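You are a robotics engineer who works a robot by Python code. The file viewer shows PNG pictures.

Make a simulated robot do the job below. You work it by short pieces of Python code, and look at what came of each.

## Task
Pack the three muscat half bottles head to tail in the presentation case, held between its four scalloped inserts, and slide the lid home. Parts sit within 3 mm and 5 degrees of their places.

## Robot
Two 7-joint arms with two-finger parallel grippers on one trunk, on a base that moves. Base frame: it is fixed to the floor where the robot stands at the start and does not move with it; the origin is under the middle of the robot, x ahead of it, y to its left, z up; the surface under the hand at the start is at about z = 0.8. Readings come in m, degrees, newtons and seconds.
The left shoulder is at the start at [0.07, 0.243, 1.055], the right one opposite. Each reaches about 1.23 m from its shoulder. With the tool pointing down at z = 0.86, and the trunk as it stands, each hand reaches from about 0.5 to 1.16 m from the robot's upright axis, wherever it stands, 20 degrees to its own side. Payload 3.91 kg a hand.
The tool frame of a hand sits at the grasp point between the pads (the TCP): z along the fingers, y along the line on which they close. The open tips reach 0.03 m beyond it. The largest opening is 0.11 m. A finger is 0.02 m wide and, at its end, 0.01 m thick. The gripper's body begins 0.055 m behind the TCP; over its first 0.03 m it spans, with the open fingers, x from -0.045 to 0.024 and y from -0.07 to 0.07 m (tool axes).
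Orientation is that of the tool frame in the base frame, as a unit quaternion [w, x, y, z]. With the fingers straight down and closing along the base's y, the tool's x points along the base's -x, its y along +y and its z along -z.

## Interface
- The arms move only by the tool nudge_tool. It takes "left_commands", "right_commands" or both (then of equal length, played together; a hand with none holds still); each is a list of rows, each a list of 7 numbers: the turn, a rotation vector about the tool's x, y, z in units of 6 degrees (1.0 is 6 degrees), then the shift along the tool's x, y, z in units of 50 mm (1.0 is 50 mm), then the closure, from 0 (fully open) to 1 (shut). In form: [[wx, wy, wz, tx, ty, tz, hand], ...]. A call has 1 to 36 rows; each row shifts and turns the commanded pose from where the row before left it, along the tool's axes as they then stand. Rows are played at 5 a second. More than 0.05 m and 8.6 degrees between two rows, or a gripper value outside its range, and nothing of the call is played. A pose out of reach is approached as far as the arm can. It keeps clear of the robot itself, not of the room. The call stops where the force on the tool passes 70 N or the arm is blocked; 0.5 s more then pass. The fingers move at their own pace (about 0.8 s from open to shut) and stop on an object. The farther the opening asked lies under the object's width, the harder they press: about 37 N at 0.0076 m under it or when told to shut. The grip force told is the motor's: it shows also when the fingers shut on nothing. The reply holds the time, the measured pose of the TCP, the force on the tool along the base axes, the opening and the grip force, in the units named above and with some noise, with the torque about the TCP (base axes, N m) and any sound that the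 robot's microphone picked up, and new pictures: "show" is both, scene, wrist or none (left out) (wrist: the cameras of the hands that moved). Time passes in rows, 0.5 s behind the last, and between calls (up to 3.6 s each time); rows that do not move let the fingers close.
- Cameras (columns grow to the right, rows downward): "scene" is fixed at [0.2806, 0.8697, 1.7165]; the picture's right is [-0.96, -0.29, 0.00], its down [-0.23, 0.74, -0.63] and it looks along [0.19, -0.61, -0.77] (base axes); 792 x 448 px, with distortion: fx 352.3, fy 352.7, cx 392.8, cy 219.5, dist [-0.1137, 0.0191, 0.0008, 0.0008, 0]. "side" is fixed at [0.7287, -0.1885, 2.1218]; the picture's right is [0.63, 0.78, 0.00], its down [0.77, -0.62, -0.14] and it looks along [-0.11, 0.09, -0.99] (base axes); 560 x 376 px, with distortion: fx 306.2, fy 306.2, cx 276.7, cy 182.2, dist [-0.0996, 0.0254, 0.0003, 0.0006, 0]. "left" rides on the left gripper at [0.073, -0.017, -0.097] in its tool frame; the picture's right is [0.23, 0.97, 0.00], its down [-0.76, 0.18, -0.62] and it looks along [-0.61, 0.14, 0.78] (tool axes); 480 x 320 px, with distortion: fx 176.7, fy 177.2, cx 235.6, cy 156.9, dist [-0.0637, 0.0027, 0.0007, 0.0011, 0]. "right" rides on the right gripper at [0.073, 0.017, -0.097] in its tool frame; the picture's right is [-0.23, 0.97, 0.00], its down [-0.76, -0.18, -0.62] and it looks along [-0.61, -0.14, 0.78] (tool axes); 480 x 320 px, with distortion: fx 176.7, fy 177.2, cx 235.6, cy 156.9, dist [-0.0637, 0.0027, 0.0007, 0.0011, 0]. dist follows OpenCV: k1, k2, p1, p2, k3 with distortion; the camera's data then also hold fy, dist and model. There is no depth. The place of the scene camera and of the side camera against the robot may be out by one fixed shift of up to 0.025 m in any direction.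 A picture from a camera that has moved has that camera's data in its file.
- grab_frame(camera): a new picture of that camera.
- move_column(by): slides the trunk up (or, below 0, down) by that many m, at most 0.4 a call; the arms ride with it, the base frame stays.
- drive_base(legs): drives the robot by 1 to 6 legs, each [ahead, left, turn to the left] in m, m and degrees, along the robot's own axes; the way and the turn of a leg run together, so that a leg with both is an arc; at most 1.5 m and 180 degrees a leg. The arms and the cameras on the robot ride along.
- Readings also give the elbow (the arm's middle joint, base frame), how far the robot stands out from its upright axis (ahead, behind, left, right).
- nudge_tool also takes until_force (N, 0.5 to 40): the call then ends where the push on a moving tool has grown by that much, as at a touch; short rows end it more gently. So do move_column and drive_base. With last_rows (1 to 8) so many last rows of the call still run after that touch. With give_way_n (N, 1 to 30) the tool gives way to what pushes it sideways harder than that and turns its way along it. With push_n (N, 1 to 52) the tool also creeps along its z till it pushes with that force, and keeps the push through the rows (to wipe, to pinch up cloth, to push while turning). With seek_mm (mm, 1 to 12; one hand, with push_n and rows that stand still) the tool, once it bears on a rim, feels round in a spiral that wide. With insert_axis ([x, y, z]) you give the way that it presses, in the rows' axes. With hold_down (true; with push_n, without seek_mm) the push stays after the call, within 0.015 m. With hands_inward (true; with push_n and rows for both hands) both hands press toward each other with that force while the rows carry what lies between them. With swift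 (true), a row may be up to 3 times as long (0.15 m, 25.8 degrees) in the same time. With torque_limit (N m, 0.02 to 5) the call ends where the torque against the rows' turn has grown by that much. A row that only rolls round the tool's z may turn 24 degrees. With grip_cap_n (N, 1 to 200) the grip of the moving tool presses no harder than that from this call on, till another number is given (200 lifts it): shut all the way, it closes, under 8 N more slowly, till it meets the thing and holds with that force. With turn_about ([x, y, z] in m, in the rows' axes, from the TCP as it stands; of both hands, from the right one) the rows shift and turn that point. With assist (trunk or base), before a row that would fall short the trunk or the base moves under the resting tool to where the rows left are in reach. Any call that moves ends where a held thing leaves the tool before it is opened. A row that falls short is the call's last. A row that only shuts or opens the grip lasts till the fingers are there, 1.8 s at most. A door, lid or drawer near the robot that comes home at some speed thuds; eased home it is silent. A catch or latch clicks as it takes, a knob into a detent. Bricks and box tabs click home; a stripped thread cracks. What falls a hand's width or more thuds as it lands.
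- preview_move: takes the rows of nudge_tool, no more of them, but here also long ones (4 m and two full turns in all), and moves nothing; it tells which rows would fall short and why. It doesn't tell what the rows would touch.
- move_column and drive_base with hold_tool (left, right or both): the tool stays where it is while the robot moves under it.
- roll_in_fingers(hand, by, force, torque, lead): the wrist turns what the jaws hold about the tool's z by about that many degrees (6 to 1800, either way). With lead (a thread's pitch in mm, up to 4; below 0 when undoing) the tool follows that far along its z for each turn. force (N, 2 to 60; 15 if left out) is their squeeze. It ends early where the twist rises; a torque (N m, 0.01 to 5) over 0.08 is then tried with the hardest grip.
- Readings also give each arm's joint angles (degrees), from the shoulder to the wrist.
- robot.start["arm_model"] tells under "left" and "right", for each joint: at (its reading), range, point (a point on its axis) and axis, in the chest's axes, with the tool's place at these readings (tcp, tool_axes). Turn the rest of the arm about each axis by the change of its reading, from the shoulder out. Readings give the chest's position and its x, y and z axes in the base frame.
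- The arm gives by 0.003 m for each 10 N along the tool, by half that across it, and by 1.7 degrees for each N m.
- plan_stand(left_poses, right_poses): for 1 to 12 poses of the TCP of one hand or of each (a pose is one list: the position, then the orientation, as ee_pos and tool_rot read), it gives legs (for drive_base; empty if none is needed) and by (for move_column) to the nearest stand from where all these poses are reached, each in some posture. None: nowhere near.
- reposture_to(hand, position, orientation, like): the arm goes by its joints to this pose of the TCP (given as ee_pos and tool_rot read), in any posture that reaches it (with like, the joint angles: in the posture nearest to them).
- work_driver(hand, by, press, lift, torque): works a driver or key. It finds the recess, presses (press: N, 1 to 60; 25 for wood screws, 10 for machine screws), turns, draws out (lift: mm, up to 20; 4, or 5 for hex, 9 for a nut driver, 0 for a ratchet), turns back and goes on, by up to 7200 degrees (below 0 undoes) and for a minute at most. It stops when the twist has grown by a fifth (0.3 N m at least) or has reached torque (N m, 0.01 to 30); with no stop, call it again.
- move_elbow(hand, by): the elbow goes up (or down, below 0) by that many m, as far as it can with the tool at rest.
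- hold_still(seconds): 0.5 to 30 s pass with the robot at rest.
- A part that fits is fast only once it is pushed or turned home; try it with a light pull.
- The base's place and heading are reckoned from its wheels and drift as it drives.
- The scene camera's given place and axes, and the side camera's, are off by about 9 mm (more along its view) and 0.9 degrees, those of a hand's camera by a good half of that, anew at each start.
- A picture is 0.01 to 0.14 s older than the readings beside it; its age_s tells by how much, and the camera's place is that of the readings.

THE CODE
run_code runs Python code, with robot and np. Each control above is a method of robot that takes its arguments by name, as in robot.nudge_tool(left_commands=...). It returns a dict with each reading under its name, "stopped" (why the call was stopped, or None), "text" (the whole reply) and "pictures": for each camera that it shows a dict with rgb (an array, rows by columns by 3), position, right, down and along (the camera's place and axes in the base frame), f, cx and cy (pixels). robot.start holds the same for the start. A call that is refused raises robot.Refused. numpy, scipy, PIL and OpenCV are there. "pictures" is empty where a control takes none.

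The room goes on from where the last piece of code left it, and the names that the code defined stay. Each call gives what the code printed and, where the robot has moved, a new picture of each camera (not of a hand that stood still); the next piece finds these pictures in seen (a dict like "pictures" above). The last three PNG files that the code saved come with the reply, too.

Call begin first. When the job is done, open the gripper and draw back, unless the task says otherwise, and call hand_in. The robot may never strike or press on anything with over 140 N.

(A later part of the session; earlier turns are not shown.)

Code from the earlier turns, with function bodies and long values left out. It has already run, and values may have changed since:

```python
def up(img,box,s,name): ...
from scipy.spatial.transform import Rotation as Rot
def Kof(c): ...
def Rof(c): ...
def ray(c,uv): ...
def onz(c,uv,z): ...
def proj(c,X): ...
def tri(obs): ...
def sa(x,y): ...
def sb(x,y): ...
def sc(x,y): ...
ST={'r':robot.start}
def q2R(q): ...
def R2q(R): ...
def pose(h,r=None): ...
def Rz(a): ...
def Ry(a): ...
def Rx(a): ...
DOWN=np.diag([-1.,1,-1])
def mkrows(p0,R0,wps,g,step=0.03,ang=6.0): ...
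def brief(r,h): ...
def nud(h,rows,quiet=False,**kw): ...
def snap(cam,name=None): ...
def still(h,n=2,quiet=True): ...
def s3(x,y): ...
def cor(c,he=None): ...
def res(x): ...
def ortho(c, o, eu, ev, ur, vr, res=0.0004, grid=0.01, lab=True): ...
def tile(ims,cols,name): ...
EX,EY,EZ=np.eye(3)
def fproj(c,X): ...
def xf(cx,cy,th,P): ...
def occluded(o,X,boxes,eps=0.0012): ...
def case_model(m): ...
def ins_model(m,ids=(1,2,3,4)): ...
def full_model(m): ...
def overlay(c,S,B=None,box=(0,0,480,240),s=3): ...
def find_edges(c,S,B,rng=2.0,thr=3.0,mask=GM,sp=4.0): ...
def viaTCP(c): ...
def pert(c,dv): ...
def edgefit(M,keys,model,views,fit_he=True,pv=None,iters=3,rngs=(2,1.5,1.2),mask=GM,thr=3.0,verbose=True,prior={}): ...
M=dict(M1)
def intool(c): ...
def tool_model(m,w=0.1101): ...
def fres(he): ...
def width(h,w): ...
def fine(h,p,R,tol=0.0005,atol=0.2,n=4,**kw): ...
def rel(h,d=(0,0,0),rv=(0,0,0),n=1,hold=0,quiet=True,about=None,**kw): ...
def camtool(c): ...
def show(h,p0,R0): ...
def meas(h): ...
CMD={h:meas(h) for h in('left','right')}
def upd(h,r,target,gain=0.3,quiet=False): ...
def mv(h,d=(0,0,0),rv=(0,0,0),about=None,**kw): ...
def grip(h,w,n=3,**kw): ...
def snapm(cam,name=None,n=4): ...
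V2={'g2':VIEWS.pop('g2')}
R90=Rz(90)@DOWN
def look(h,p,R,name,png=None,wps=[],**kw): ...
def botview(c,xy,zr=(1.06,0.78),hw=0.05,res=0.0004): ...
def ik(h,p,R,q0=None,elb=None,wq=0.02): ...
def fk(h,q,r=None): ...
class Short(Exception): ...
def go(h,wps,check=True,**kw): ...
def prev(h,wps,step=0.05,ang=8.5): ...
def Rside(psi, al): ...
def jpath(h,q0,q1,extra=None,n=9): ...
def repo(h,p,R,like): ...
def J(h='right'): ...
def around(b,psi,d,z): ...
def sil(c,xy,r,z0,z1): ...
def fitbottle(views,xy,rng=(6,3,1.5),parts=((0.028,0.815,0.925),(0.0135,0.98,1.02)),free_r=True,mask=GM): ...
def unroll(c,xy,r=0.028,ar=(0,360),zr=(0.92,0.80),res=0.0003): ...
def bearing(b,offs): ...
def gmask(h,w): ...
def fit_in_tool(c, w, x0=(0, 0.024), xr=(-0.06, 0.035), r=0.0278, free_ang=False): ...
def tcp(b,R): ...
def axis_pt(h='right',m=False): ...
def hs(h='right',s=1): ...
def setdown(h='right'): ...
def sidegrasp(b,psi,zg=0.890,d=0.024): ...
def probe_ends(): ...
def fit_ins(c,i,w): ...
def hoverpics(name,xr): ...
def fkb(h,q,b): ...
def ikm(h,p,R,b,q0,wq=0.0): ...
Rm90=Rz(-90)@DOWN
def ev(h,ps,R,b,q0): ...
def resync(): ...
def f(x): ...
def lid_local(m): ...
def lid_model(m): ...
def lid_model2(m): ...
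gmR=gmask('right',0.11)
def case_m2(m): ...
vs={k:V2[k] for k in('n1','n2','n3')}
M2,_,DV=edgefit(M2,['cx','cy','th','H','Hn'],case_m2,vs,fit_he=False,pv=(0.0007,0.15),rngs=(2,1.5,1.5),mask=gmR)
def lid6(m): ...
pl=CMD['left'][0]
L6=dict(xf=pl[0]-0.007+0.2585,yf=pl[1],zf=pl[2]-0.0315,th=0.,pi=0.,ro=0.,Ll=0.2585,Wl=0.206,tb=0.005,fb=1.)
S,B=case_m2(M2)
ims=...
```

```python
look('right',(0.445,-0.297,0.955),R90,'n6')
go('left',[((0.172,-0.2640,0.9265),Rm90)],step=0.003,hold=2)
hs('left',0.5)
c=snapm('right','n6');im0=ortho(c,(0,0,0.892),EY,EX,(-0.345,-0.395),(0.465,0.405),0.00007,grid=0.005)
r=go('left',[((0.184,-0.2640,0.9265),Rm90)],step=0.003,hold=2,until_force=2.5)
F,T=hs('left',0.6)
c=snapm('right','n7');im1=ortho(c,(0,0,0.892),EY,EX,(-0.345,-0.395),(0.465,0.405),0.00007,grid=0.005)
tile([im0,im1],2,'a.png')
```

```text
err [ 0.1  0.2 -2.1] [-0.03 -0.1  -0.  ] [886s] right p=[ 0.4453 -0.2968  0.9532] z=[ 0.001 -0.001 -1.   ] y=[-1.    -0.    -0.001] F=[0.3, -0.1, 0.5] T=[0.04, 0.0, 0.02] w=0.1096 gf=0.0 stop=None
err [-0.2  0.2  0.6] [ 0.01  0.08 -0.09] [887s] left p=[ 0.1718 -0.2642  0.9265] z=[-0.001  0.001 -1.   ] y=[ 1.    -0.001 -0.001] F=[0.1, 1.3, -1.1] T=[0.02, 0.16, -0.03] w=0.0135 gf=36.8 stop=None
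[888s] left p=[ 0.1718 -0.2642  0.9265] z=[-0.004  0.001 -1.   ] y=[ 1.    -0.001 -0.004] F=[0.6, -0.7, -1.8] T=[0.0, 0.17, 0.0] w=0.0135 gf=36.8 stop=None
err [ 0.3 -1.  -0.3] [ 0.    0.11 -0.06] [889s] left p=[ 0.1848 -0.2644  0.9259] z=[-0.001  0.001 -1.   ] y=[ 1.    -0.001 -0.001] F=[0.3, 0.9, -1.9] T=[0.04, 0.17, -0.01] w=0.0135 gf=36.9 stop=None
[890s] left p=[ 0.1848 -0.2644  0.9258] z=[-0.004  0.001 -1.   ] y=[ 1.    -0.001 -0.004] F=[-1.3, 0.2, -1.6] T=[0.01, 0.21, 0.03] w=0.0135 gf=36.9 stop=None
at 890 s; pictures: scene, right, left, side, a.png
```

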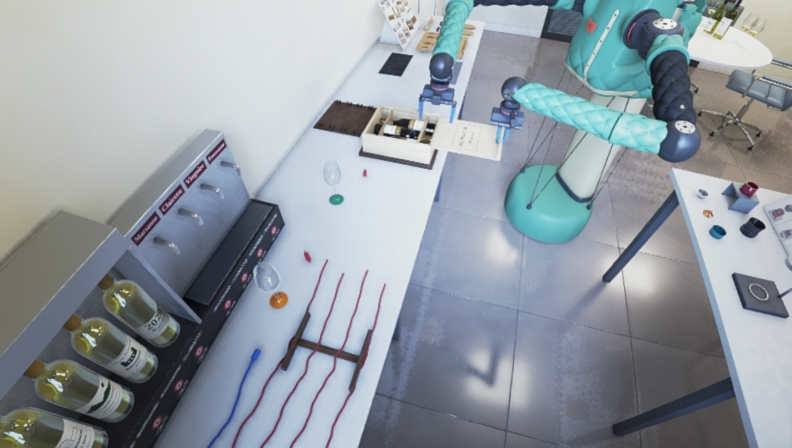

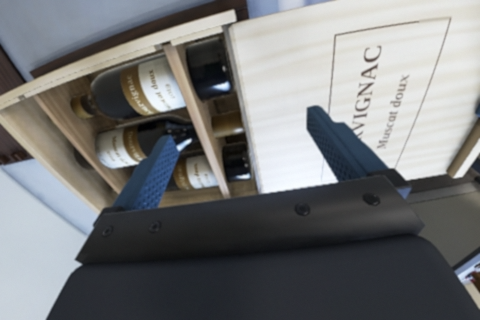

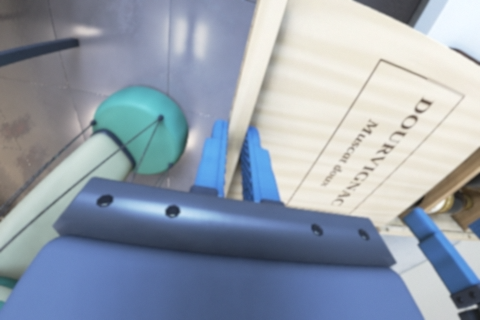

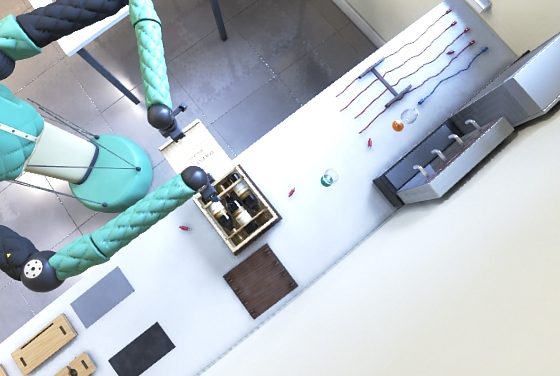

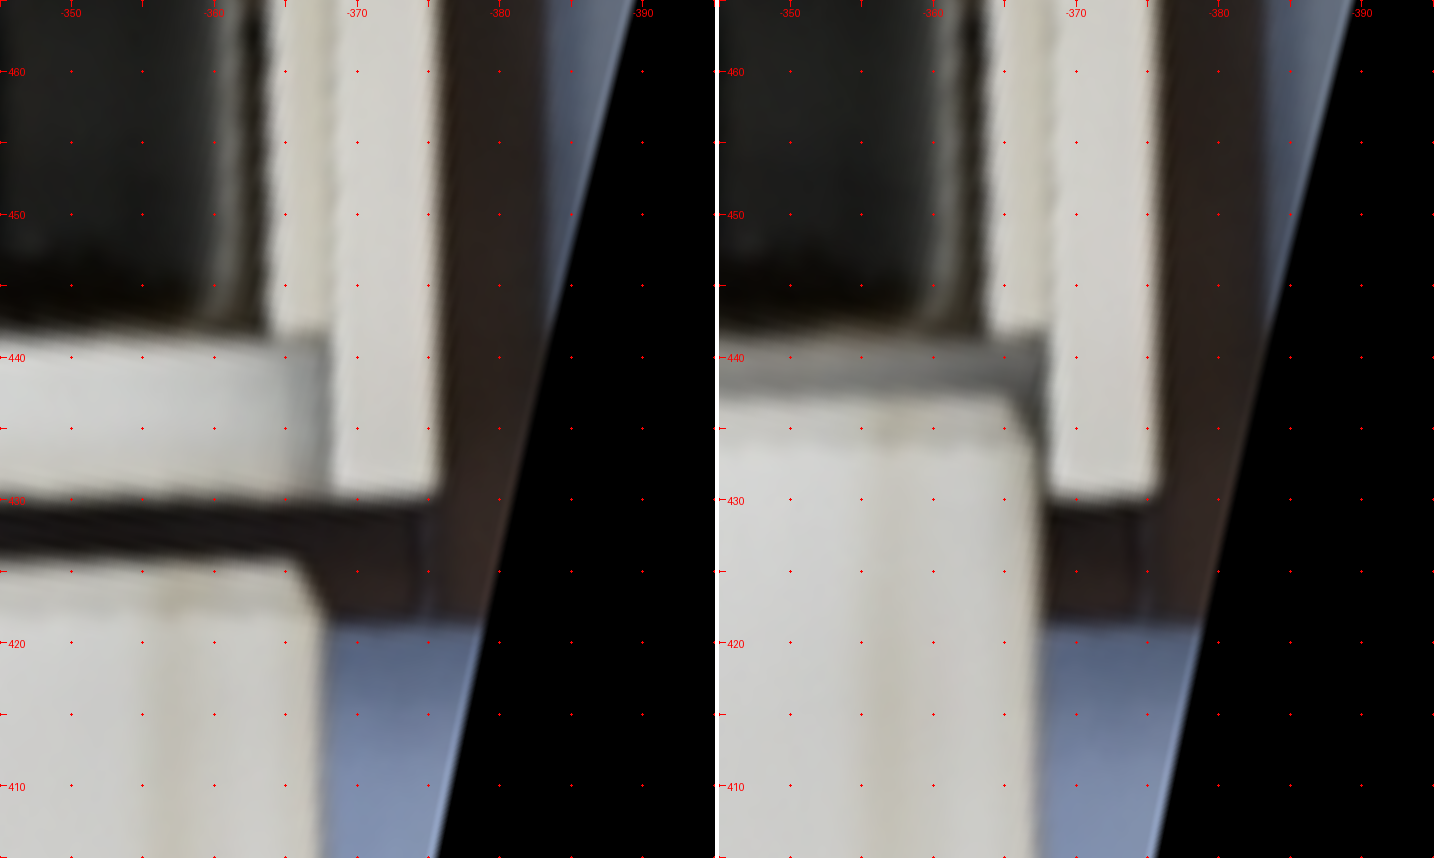

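```python
def hsm(h,n=3):
    o=[]
    for i in range(n):
        r=robot.hold_still(seconds=0.5);ST['r']=r;o.append(np.r_[r[h+'_mean force'] if h+'_mean force' in r else r[h+'_wrist_force'],r[h+'_wrist_torque']])
    o=np.mean(o,0);print('cmd',CMD[h][0].round(4),'meas',pose(h)[0],'F',o[:3].round(1),'T',o[3:].round(3));return o[:3],o[3:]
hsm('left')
for k in range(9):
    mv('left',(0,0,-0.001),gain=0,hold=1,quiet=True)
    F,T=hsm('left',2)
    if T[1]<0.04: break
```

```text
cmd [ 0.1841 -0.2643  0.9264] meas [ 0.1848 -0.2645  0.9259] F [ 0.1  0.1 -1.6] T [-0.01   0.163  0.003]
cmd [ 0.1841 -0.2643  0.9254] meas [ 0.1839 -0.2633  0.9246] F [ 0.1 -0.  -1.2] T [-0.02   0.165  0.005]
cmd [ 0.1841 -0.2643  0.9244] meas [ 0.184  -0.2636  0.9249] F [ 0.3  0.2 -1. ] T [ 0.015 -0.01  -0.01 ]
at 894 s; pictures: scene, side
```

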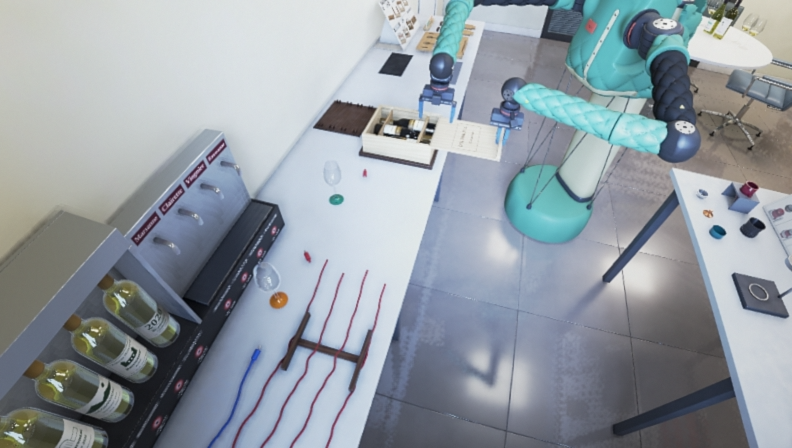

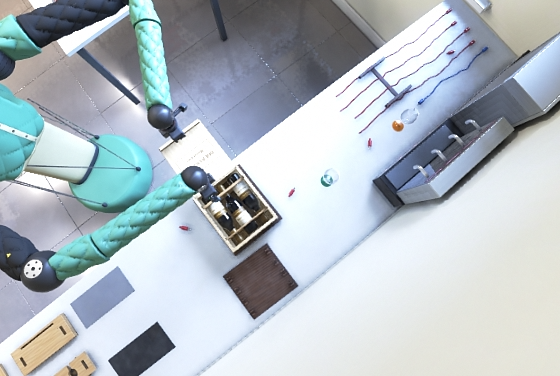

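```python
for dx in (0.005,0.005,0.010,0.012):
    r=mv('left',(dx,0,0),gain=0,hold=1,quiet=True,step=0.003,until_force=4)
    F,T=hsm('left',2)
    if r['stopped']: break
c=snapm('right','n8');ortho(c,(0,0,0.892),EY,EX,(-0.325,-0.395),(0.50,0.41),0.0001,grid=0.005).save('a.png')
```

```text
cmd [ 0.1891 -0.2643  0.9244] meas [ 0.1878 -0.2639  0.9247] F [ 0.2  0.1 -1.3] T [-0.015  0.155  0.01 ]
cmd [ 0.1941 -0.2643  0.9244] meas [ 0.1936 -0.2628  0.924 ] F [-0.1 -0.2 -1.2] T [-0.005  0.12  -0.015]
cmd [ 0.2041 -0.2643  0.9244] meas [ 0.2037 -0.2642  0.9243] F [-0.2  0.  -1.3] T [-0.01   0.14   0.015]
cmd [ 0.2161 -0.2643  0.9244] meas [ 0.216  -0.2628  0.9242] F [-0.1 -0.  -1.5] T [-0.01   0.175  0.01 ]
at 903 s; pictures: scene, left, side, a.png
```

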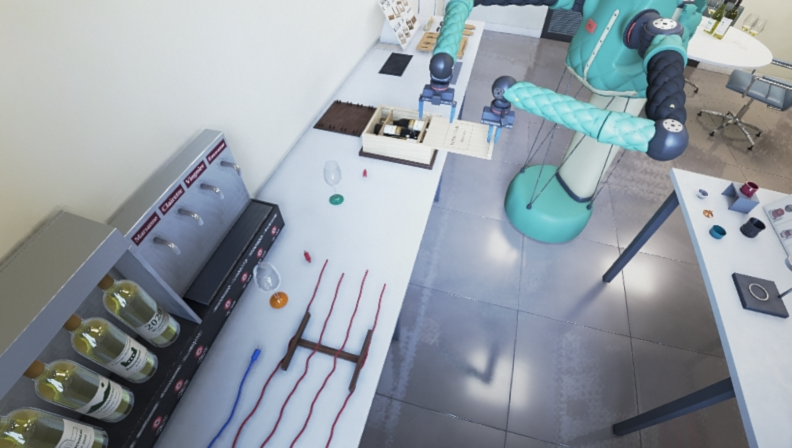

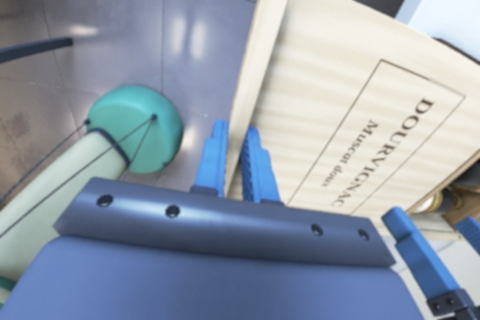

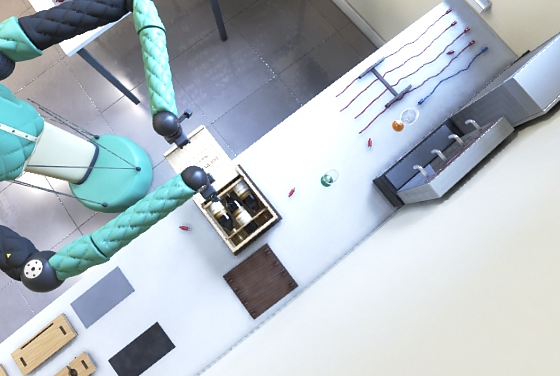

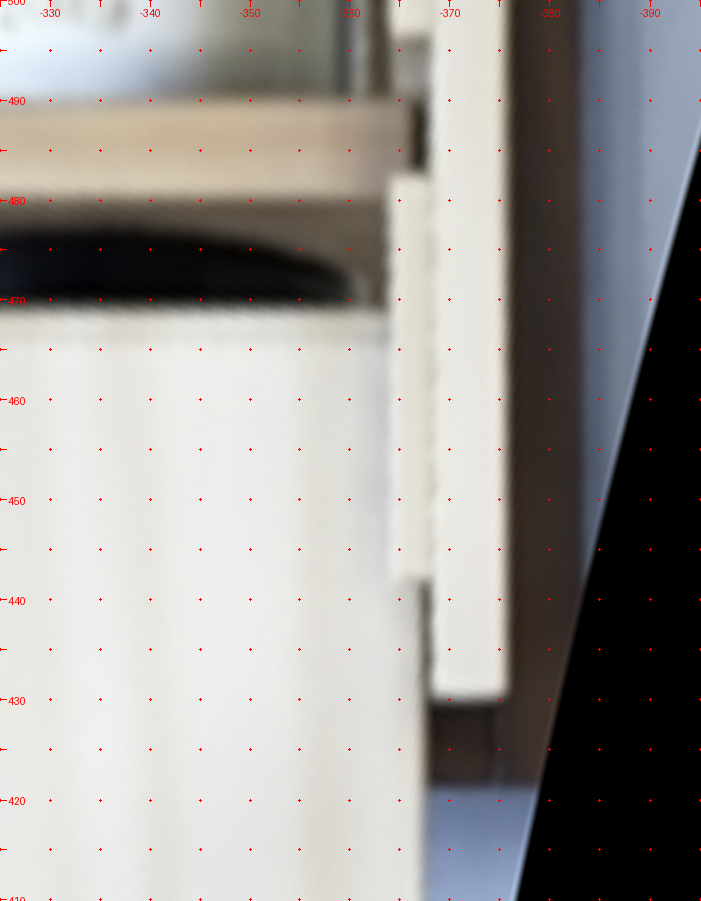

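```python
look('right',(0.47,-0.17,0.965),R90,'n9')
ortho(V2['n9'],(0,0,0.892),EY,EX,(-0.135,-0.205),(0.50,0.41),0.0001,grid=0.005).save('a.png')
go('right',[((0.63,-0.31,0.99),R90)])
for dx in (0.012,0.012,0.02,0.03):
    r=mv('left',(dx,0,-0.0002),gain=0,hold=1,quiet=True,step=0.004,until_force=4)
    F,T=hsm('left',2)
    if r['stopped']: print(r['stopped']);break
c=snapm('right','n10');up(c['rgb'],(0,0,480,240),3,'b.png')
```

```text
err [-1.6  1.1  0.1] [-0.05 -0.08  0.04] [904s] right p=[ 0.4685 -0.1685  0.965 ] z=[ 0.001 -0.001 -1.   ] y=[-1.    -0.    -0.001] F=[-0.3, 0.2, 0.1] T=[-0.02, -0.01, -0.01] w=0.1096 gf=0.0 stop=None
err [-0.2  0.8  0.6] [-0.01 -0.12  0.04] [907s] right p=[ 0.6293 -0.3098  0.9904] z=[ 0.001 -0.001 -1.   ] y=[-1.    -0.    -0.001] F=[-0.7, -0.6, -0.9] T=[-0.01, 0.02, 0.01] w=0.1096 gf=0.1 stop=None
cmd [ 0.2281 -0.2643  0.9242] meas [ 0.2279 -0.2639  0.9244] F [-0.2 -0.1 -1.6] T [-0.015  0.14   0.01 ]
cmd [ 0.2401 -0.2643  0.924 ] meas [ 0.2405 -0.2642  0.9233] F [ 0.1  0.1 -1.4] T [0.005 0.155 0.   ]
cmd [ 0.2601 -0.2643  0.9238] meas [ 0.2589 -0.2638  0.9224] F [-0.1  0.  -1.7] T [ 0.015  0.17  -0.015]
cmd [ 0.2901 -0.2643  0.9236] meas [ 0.2907 -0.2649  0.9243] F [ 0.2 -0.1 -1.4] T [0.    0.155 0.   ]
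at 917 s; pictures: scene, right, left, side, a.png, b.png
```

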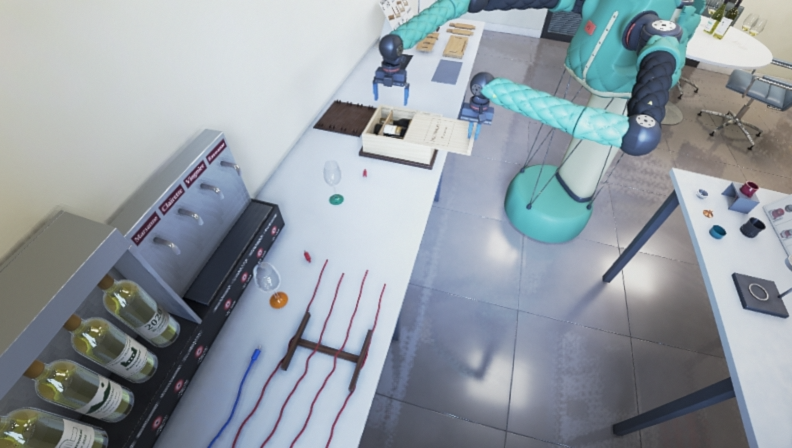

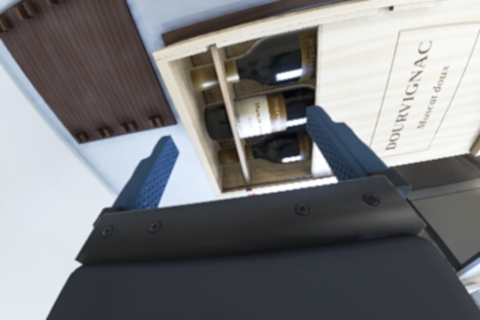

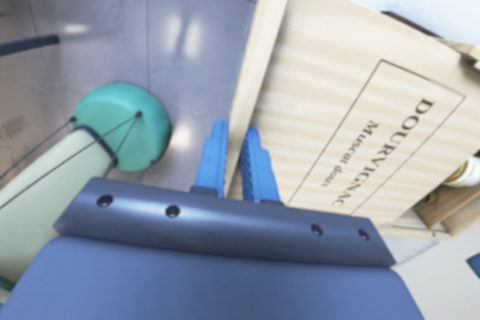

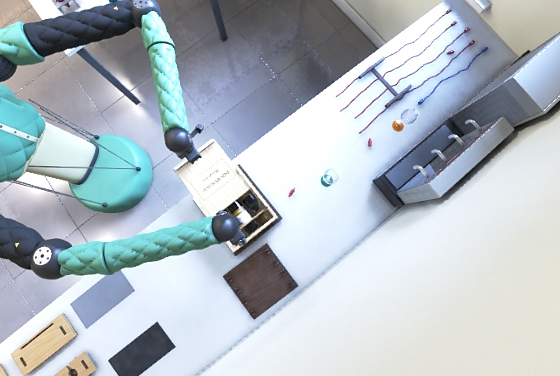

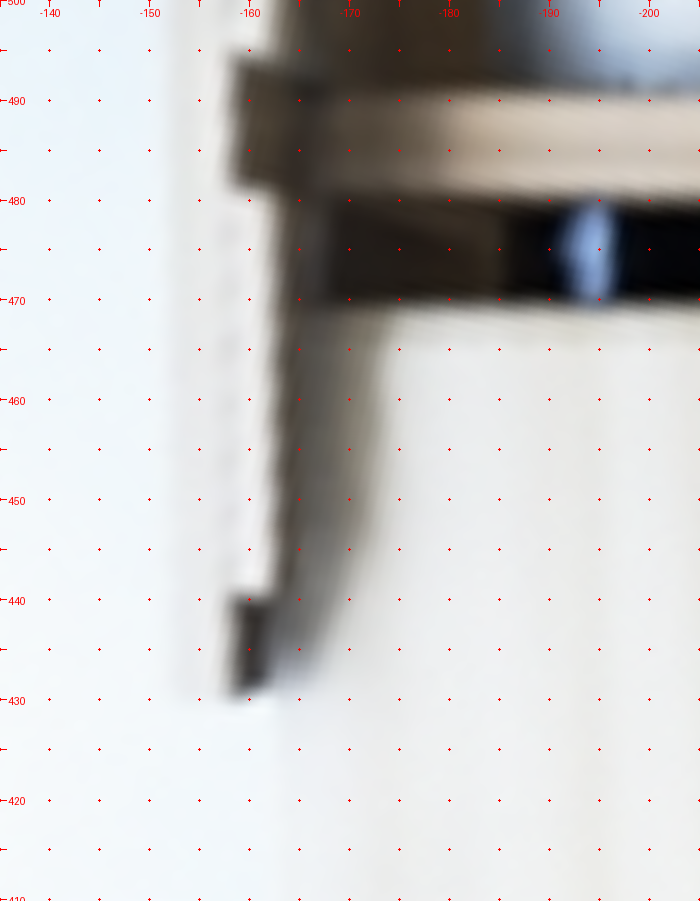

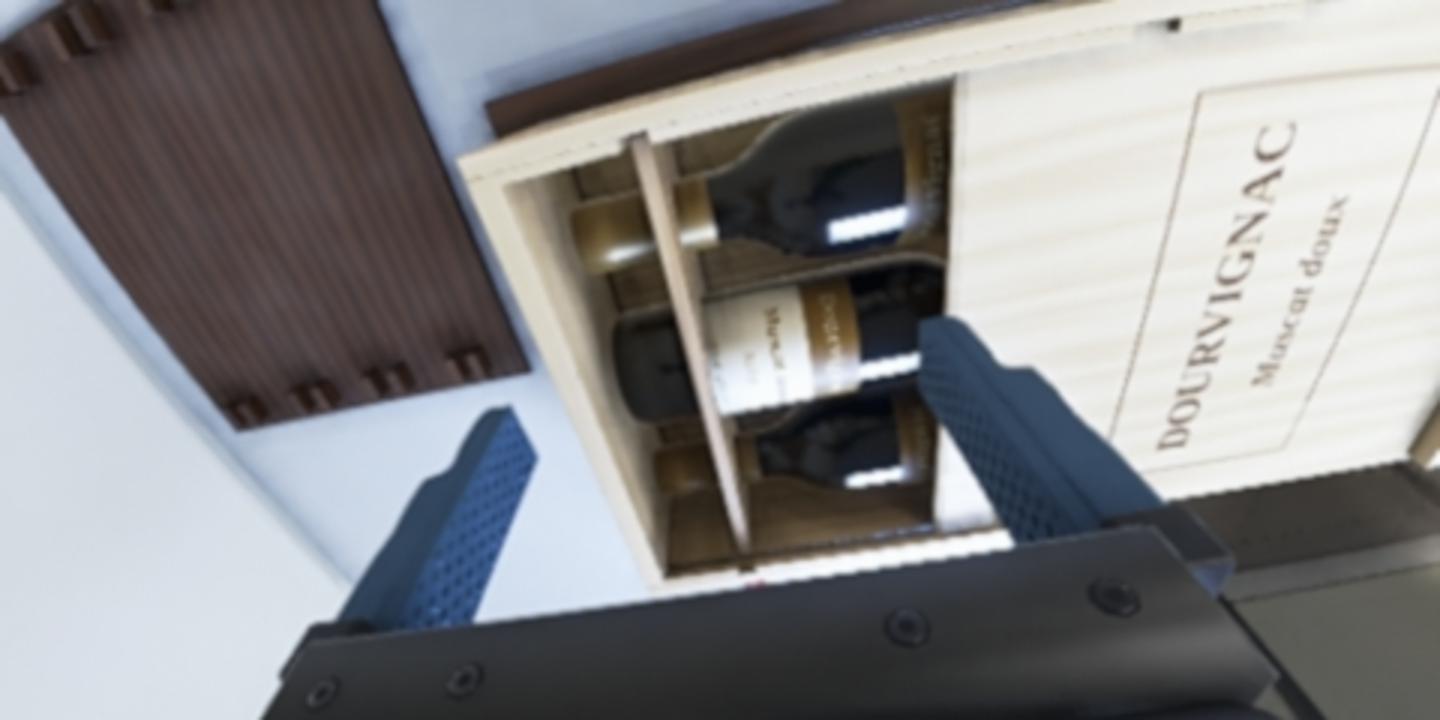

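```python
go('right',[((0.70,-0.31,0.965),R90)])
for dx in (0.04,0.04,0.025,0.02,0.008):
    r=mv('left',(dx,0,-0.0001),gain=0,hold=1,quiet=True,step=0.005,until_force=5)
    F,T=hsm('left',2)
    if r['stopped']: print(r['stopped']);break
c=snapm('right','n11');up(c['rgb'],(0,0,480,240),3,'b.png')
```

```text
!! far from target
err [-27.8  -0.2  10.6] [-0.08  0.45  0.07] [918s] right p=[ 0.6724 -0.3106  0.976 ] z=[-0.008 -0.003 -1.   ] y=[-1.     0.     0.008] F=[-0.2, 0.2, 0.2] T=[0.01, -0.02, 0.01] w=0.1096 gf=0.1 stop=None
   >> right hand out of reach, approached as far as the arm can: row 2 (row 2: joint 4 at its end (1 is at the shoulder); short by 0.006 m and 0.0 degrees)
Traceback (most recent call last):
  File "code127", line 2, in <module>
    go('right',[((0.70,-0.31,0.965),R90)])
    ~~^^^^^^^^^^^^^^^^^^^^^^^^^^^^^^^^^^^^
  File "code33", line 17, in go
    if 'out of reach' in r['text']: raise Short(r['text'].split('\n')[-1])
                                    ^^^^^^^^^^^^^^^^^^^^^^^^^^^^^^^^^^^^^^
Short: chest axes: [[0.8704, 0.4923, -0.012], [-0.4923, 0.8704, -0.0033], [0.0088, 0.0088, 0.9999]]
at 918 s; pictures: scene, right, side
```

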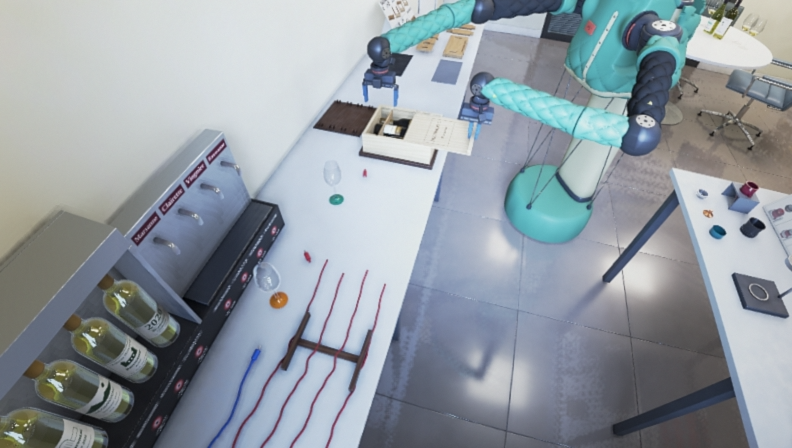

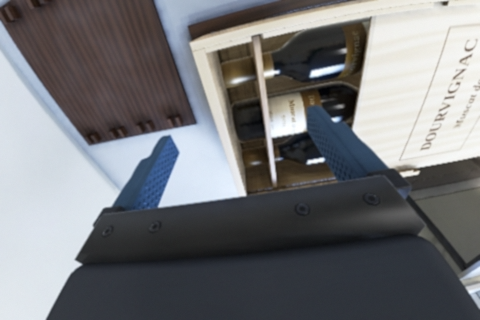

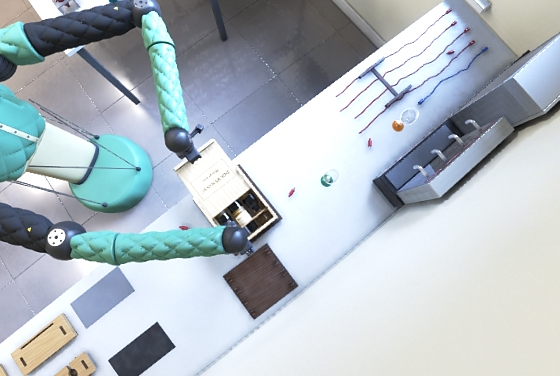

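```python
go('right',[((0.665,-0.32,0.98),R90)])
hsm('left',2)
for dx in (0.04,0.04,0.025,0.02,0.008):
    r=mv('left',(dx,0,-0.0001),gain=0,hold=1,quiet=True,step=0.005,until_force=5)
    F,T=hsm('left',2)
    if r['stopped']: print(r['stopped']);break
c=snapm('right','n11');up(c['rgb'],(0,0,480,240),3,'b.png')
```

```text
err [-0.7  0.2 -0.5] [ 0.   -0.33  0.03] [919s] right p=[ 0.6635 -0.3193  0.9804] z=[ 0.006  0.    -1.   ] y=[-1.     0.    -0.006] F=[0.2, 0.0, -0.8] T=[-0.01, -0.01, -0.01] w=0.1096 gf=0.1 stop=None
cmd [ 0.2901 -0.2643  0.9236] meas [ 0.2901 -0.2643  0.9233] F [ 0.3 -0.2 -1.2] T [ 0.015  0.185 -0.005]
cmd [ 0.3301 -0.2643  0.9235] meas [ 0.3298 -0.2638  0.9244] F [ 0.  -0.  -1.8] T [ 0.03   0.165 -0.005]
cmd [ 0.3701 -0.2643  0.9234] meas [ 0.3694 -0.2635  0.9256] F [-0.4 -2.2 -1.8] T [-0.065  0.185 -0.075]
cmd [ 0.3951 -0.2643  0.9233] meas [ 0.3961 -0.263   0.9229] F [-0.1 -0.1 -1.2] T [-0.03  0.11  0.  ]
cmd [ 0.4151 -0.2643  0.9232] meas [ 0.4152 -0.2645  0.9236] F [ 0.1  0.  -1.7] T [-0.015  0.18   0.005]
cmd [ 0.4231 -0.2643  0.9231] meas [ 0.4222 -0.2637  0.9231] F [-0.1 -0.3 -1.5] T [0.035 0.155 0.01 ]
at 933 s; pictures: scene, right, left, side, b.png
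```

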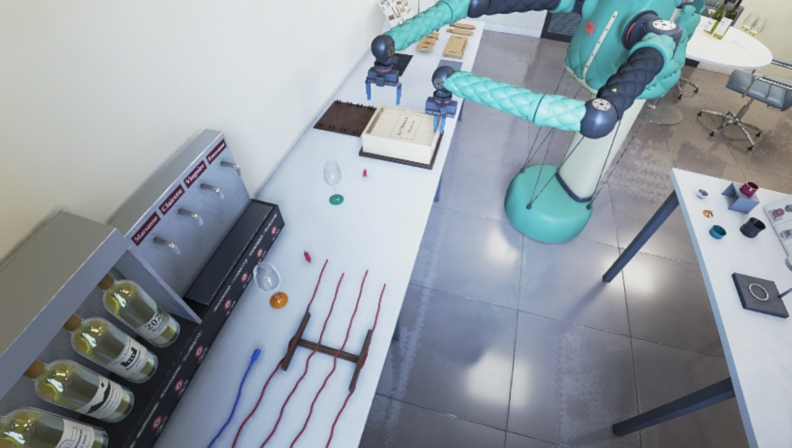

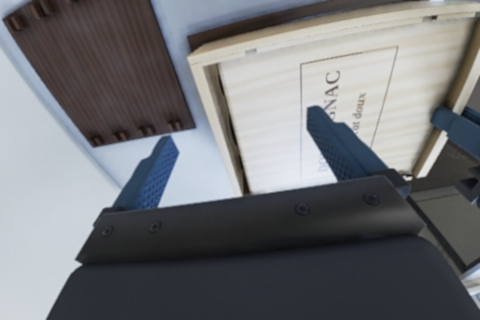

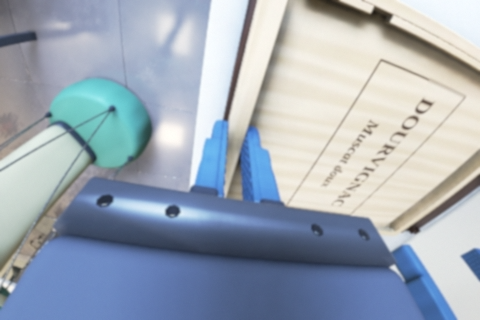

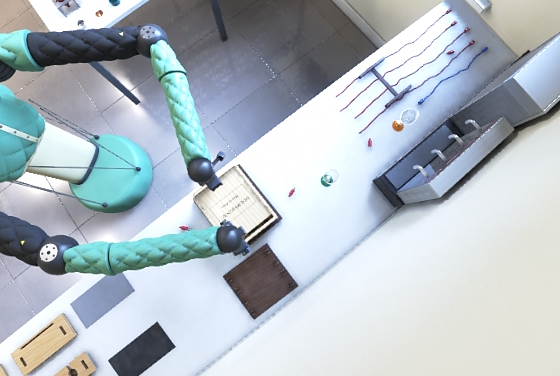

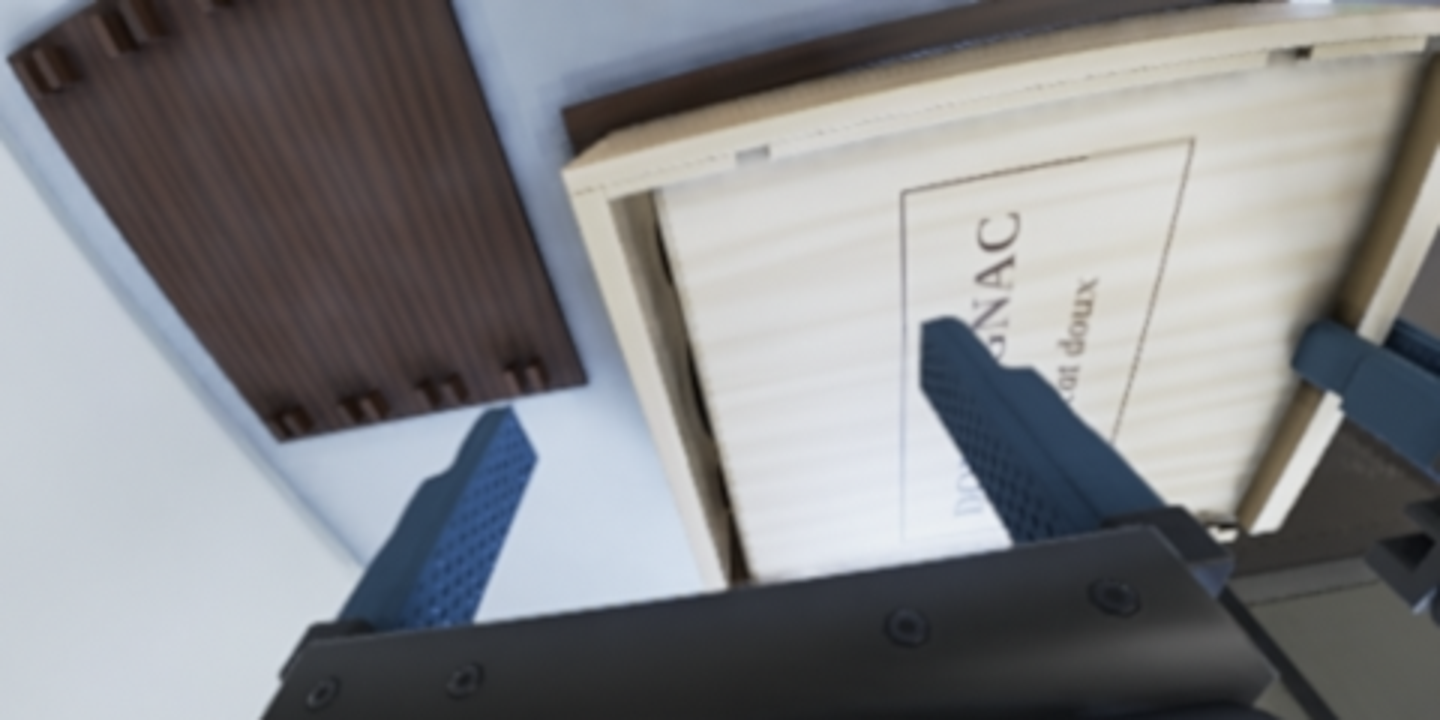

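```python
for dx in (0.005,0.003,0.002,0.002,0.002,0.0015,0.0015,0.0015):
    r=mv('left',(dx,0,0),gain=0,hold=1,quiet=True,step=0.001)
    F,T=hsm('left',2)
    if r['stopped'] or F[0]<-6: print(r['stopped']);break
c=snapm('right','n12');up(c['rgb'],(0,0,480,240),3,'b.png')
ortho(c,(0,0,0.892),EY,EX,(-0.30,-0.39),(0.71,0.63),0.0001,grid=0.005).save('a.png')
```

```text
cmd [ 0.4281 -0.2643  0.9231] meas [ 0.4276 -0.2631  0.9242] F [ 0.   0.1 -1.8] T [ 0.02   0.175 -0.01 ]
cmd [ 0.4311 -0.2643  0.9231] meas [ 0.431  -0.264   0.9225] F [-0.2 -0.  -1.7] T [-0.005  0.13  -0.025]
cmd [ 0.4331 -0.2643  0.9231] meas [ 0.433  -0.2644  0.9238] F [ 0.2 -0.7 -1.1] T [-0.015  0.035  0.005]
cmd [ 0.4351 -0.2643  0.9231] meas [ 0.4355 -0.2642  0.9226] F [ 0.1 -0.1 -1.5] T [0.005 0.165 0.005]
cmd [ 0.4371 -0.2643  0.9231] meas [ 0.4368 -0.264   0.923 ] F [-2.3  0.8 -1.2] T [-0.025  0.14  -0.02 ]
cmd [ 0.4386 -0.2643  0.9231] meas [ 0.437  -0.263   0.9245] F [-7.8 -0.3 -0.5] T [-0.06   0.13  -0.035]
None
at 944 s; pictures: scene, left, side, b.png, a.png
```

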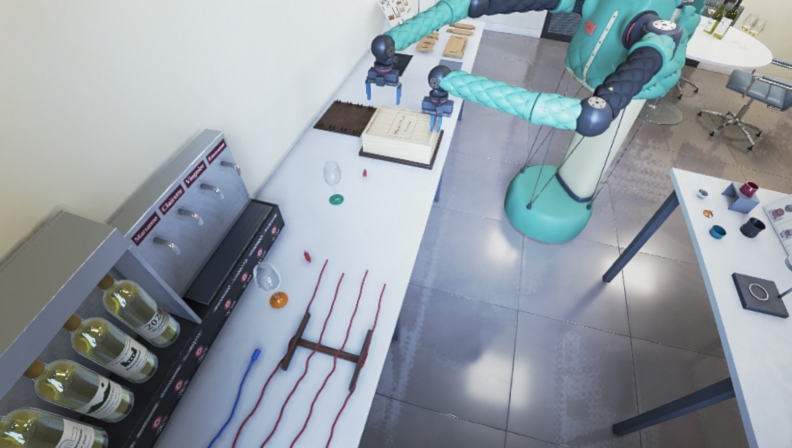

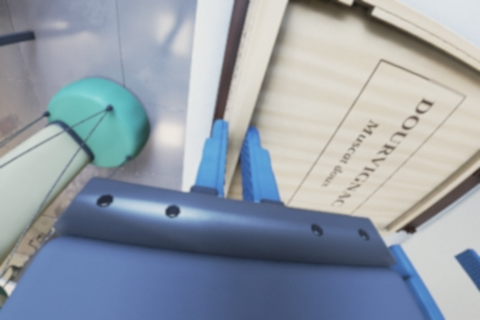

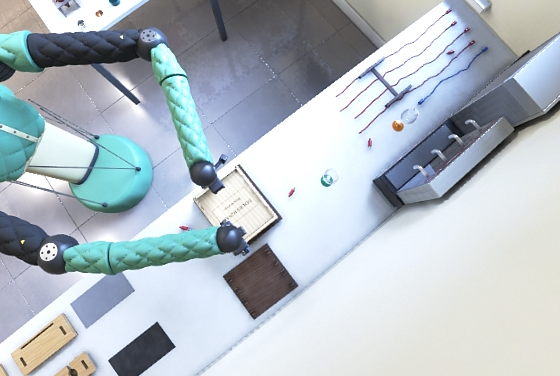

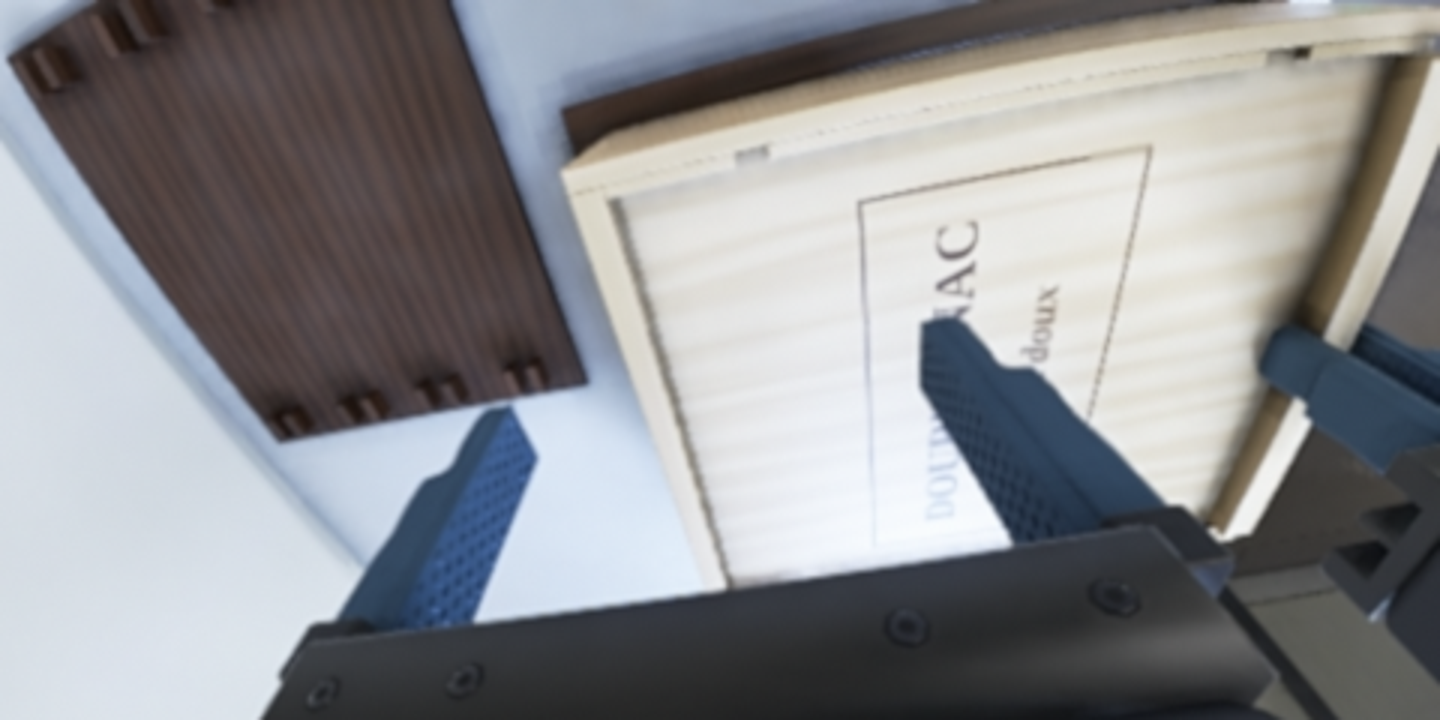

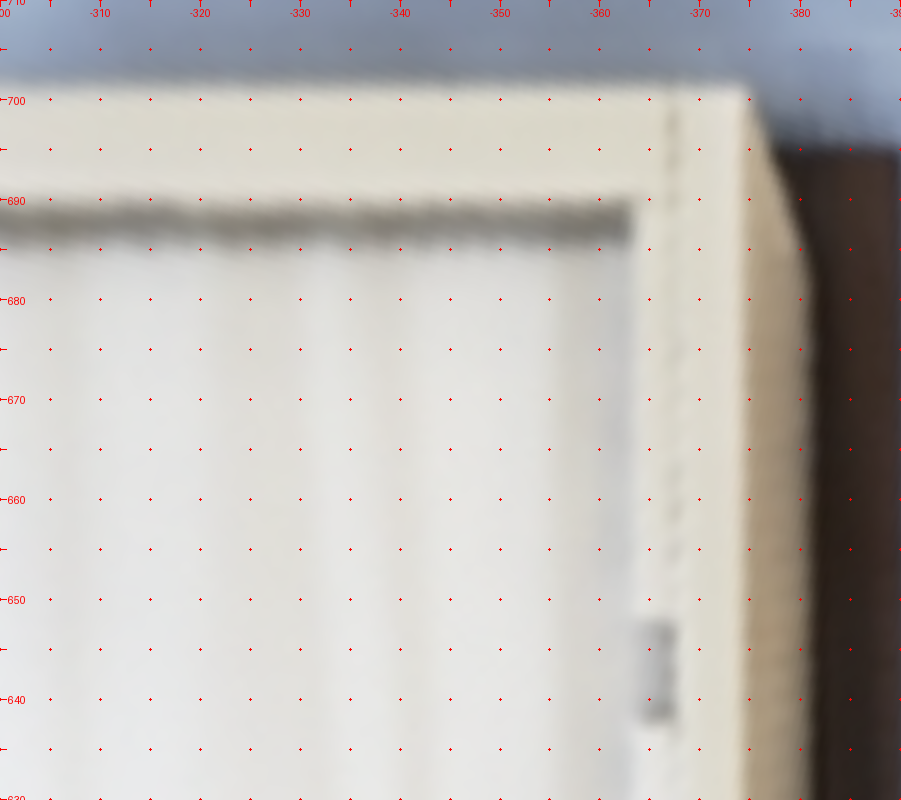

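```python
mv('left',(0.0012,0,0),gain=0,hold=1,quiet=True,step=0.001);hsm('left',2)
c=snapm('right','n13')
mv('left',(-0.0026,0,-0.0003),gain=0,hold=1,quiet=True,step=0.001);hsm('left',2)
grip('left',0.034,4);hsm('left',1)
go('left',[((0.4365,-0.2643,0.96),Rm90)],step=0.006,until_force=4)
go('left',[((0.40,-0.22,1.04),Rm90),((0.20,-0.05,1.10),Rm90)],step=0.025)
c=snapm('right','n14')
tile([ortho(V2[k],(0,0,0.892),EY,EX,(-0.24,-0.39),(0.71,0.52),0.00025,grid=0.01) for k in('n12','n13','n14')],3,'a.png')
```

```text
cmd [ 0.4398 -0.2643  0.9231] meas [ 0.4373 -0.2645  0.9232] F [-8.1 -0.4 -0.2] T [-0.04  0.12 -0.01]
cmd [ 0.4372 -0.2643  0.9228] meas [ 0.437  -0.2644  0.9229] F [-0.4  0.1 -1.2] T [-0.015  0.175  0.015]
err [-0.3  0.3  0.9] [-0.07  0.05 -0.1 ] [949s] left p=[ 0.4369 -0.2642  0.9231] z=[-0.001 -0.001 -1.   ] y=[ 1.    -0.003 -0.001] F=[-0.4, 0.0, 0.5] T=[-0.02, 0.0, -0.03] w=0.0343 gf=0.1 stop=None
cmd [ 0.4372 -0.2643  0.9228] meas [ 0.4369 -0.2642  0.923 ] F [ 0.4 -0.  -0.1] T [-0.04 -0.01 -0.02]
err [-1.5  0.1 -0.5] [-0.1   0.08 -0.13] [952s] left p=[ 0.4352 -0.2636  0.9601] z=[-0.001 -0.001 -1.   ] y=[ 1.    -0.003 -0.001] F=[0.1, 0.0, -0.3] T=[0.02, 0.01, -0.02] w=0.0343 gf=0.1 stop=None
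err [-0.3  0.3  1.9] [-0.08  0.09 -0.17] [955s] left p=[ 0.1993 -0.0494  1.1018] z=[-0.001 -0.001 -1.   ] y=[ 1.    -0.003 -0.001] F=[0.1, -0.4, 0.3] T=[-0.01, -0.02, -0.04] w=0.0343 gf=0.0 stop=None
at 955 s; pictures: scene, left, side, a.png
```

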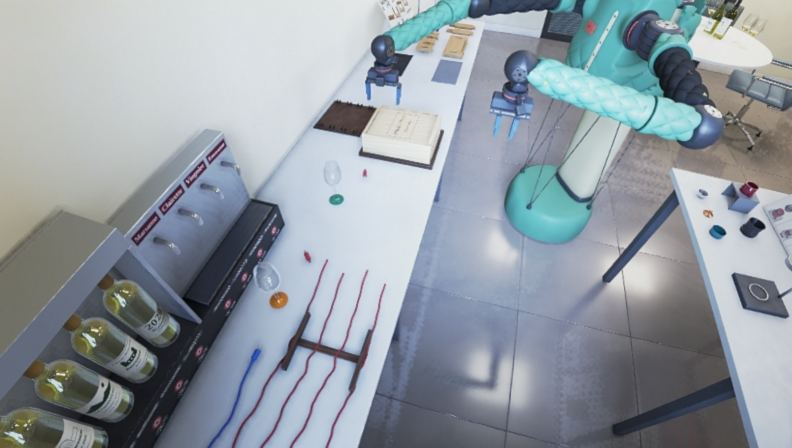

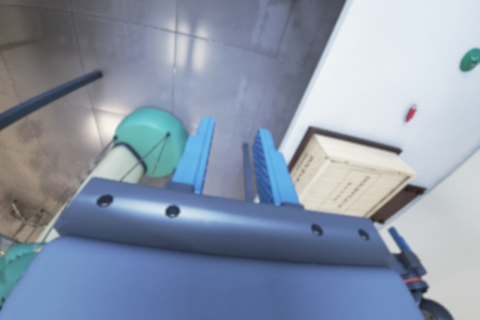

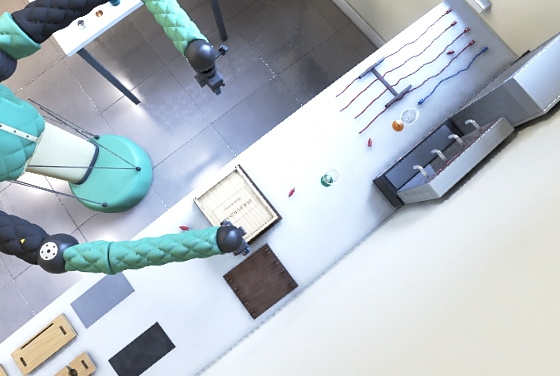

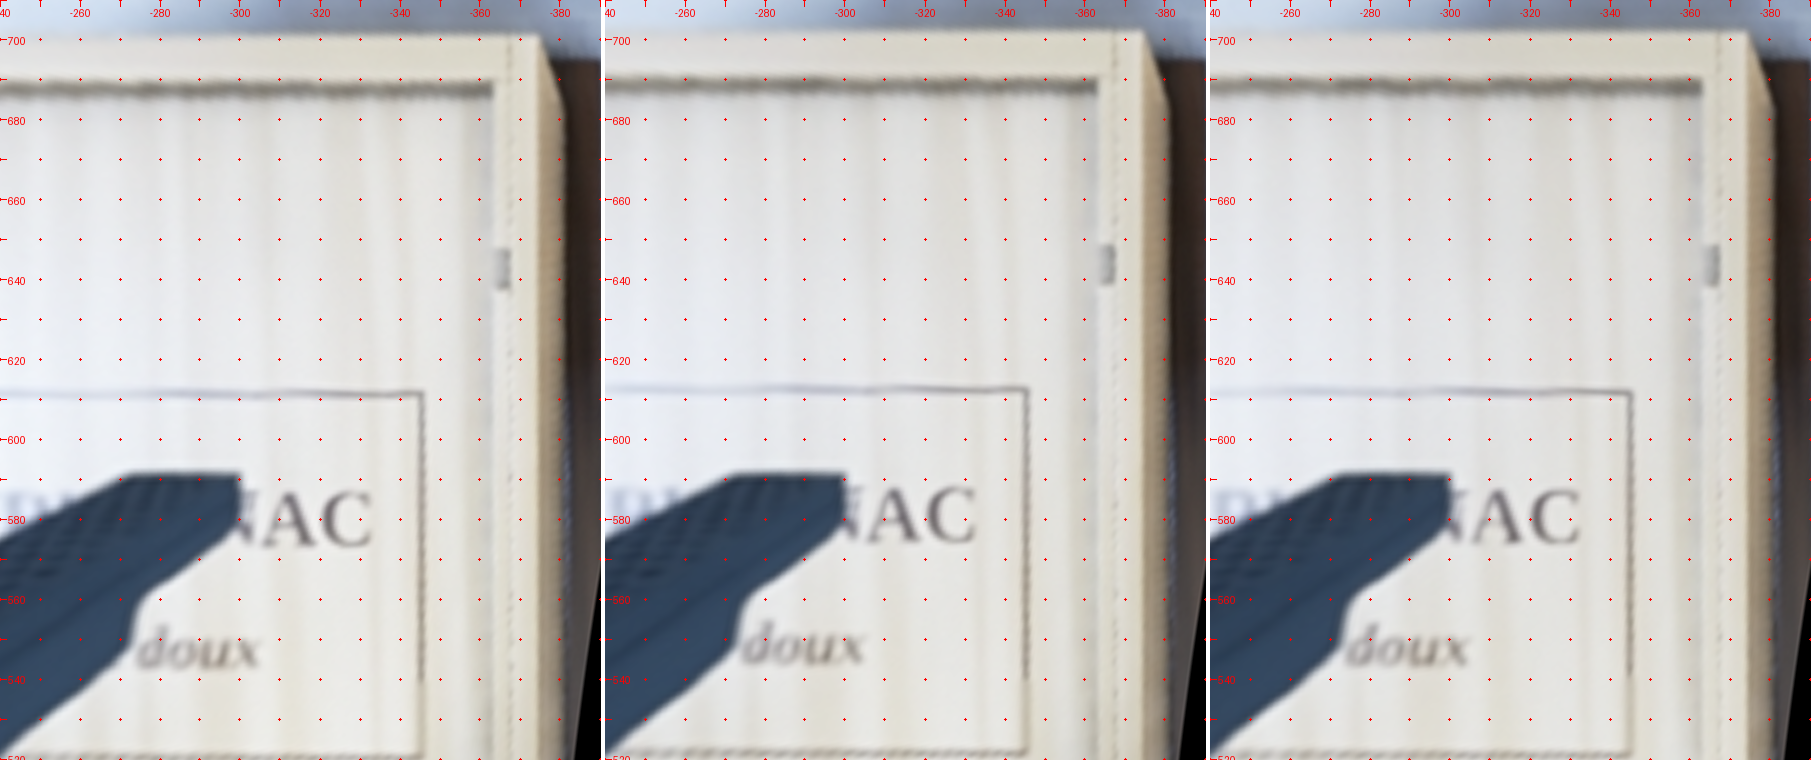

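```python
look('right',(0.448,-0.297,0.965),R90,'n15',wps=[((0.55,-0.31,0.99),R90)])
look('right',(0.448,-0.16,0.965),R90,'n16')
ims=[ortho(V2['n16'],(0,0,0.895),EY,EX,(-0.137,-0.197),(0.475,0.405),0.0001,grid=0.005),ortho(V2['n15'],(0,0,0.895),EY,EX,(-0.335,-0.395),(0.475,0.405),0.0001,grid=0.005)]
tile(ims,2,'a.png')
look('right',(0.44,-0.27,0.99),Rz(15)@Ry(-20)@DOWN,'n17','b.png',wps=[((0.45,-0.27,1.0),R90)])
```

```text
err [-0.2 -1.  -1.3] [ 0.12 -0.4  -0.07] [958s] right p=[ 0.4473 -0.298   0.964 ] z=[ 0.007  0.001 -1.   ] y=[-1.     0.003 -0.007] F=[0.3, -0.2, -0.3] T=[0.02, -0.01, 0.0] w=0.1096 gf=0.0 stop=None
err [-0.6 -0.1  0.2] [ 0.09 -0.39 -0.01] [959s] right p=[ 0.4464 -0.1603  0.9655] z=[ 0.007  0.001 -1.   ] y=[-1.     0.    -0.007] F=[-1.2, 0.1, -0.2] T=[-0.01, 0.0, 0.01] w=0.1096 gf=0.1 stop=None
err [ 0.1 -0.1 -2.3] [ 0.12 -0.34 -0.1 ] [963s] right p=[ 0.4401 -0.2699  0.9881] z=[ 0.336  0.089 -0.938] y=[-0.256  0.967  0.   ] F=[-0.7, -0.4, 0.4] T=[-0.03, -0.04, -0.06] w=0.1096 gf=0.0 stop=None
at 963 s; pictures: scene, right, side, a.png, b.png
```

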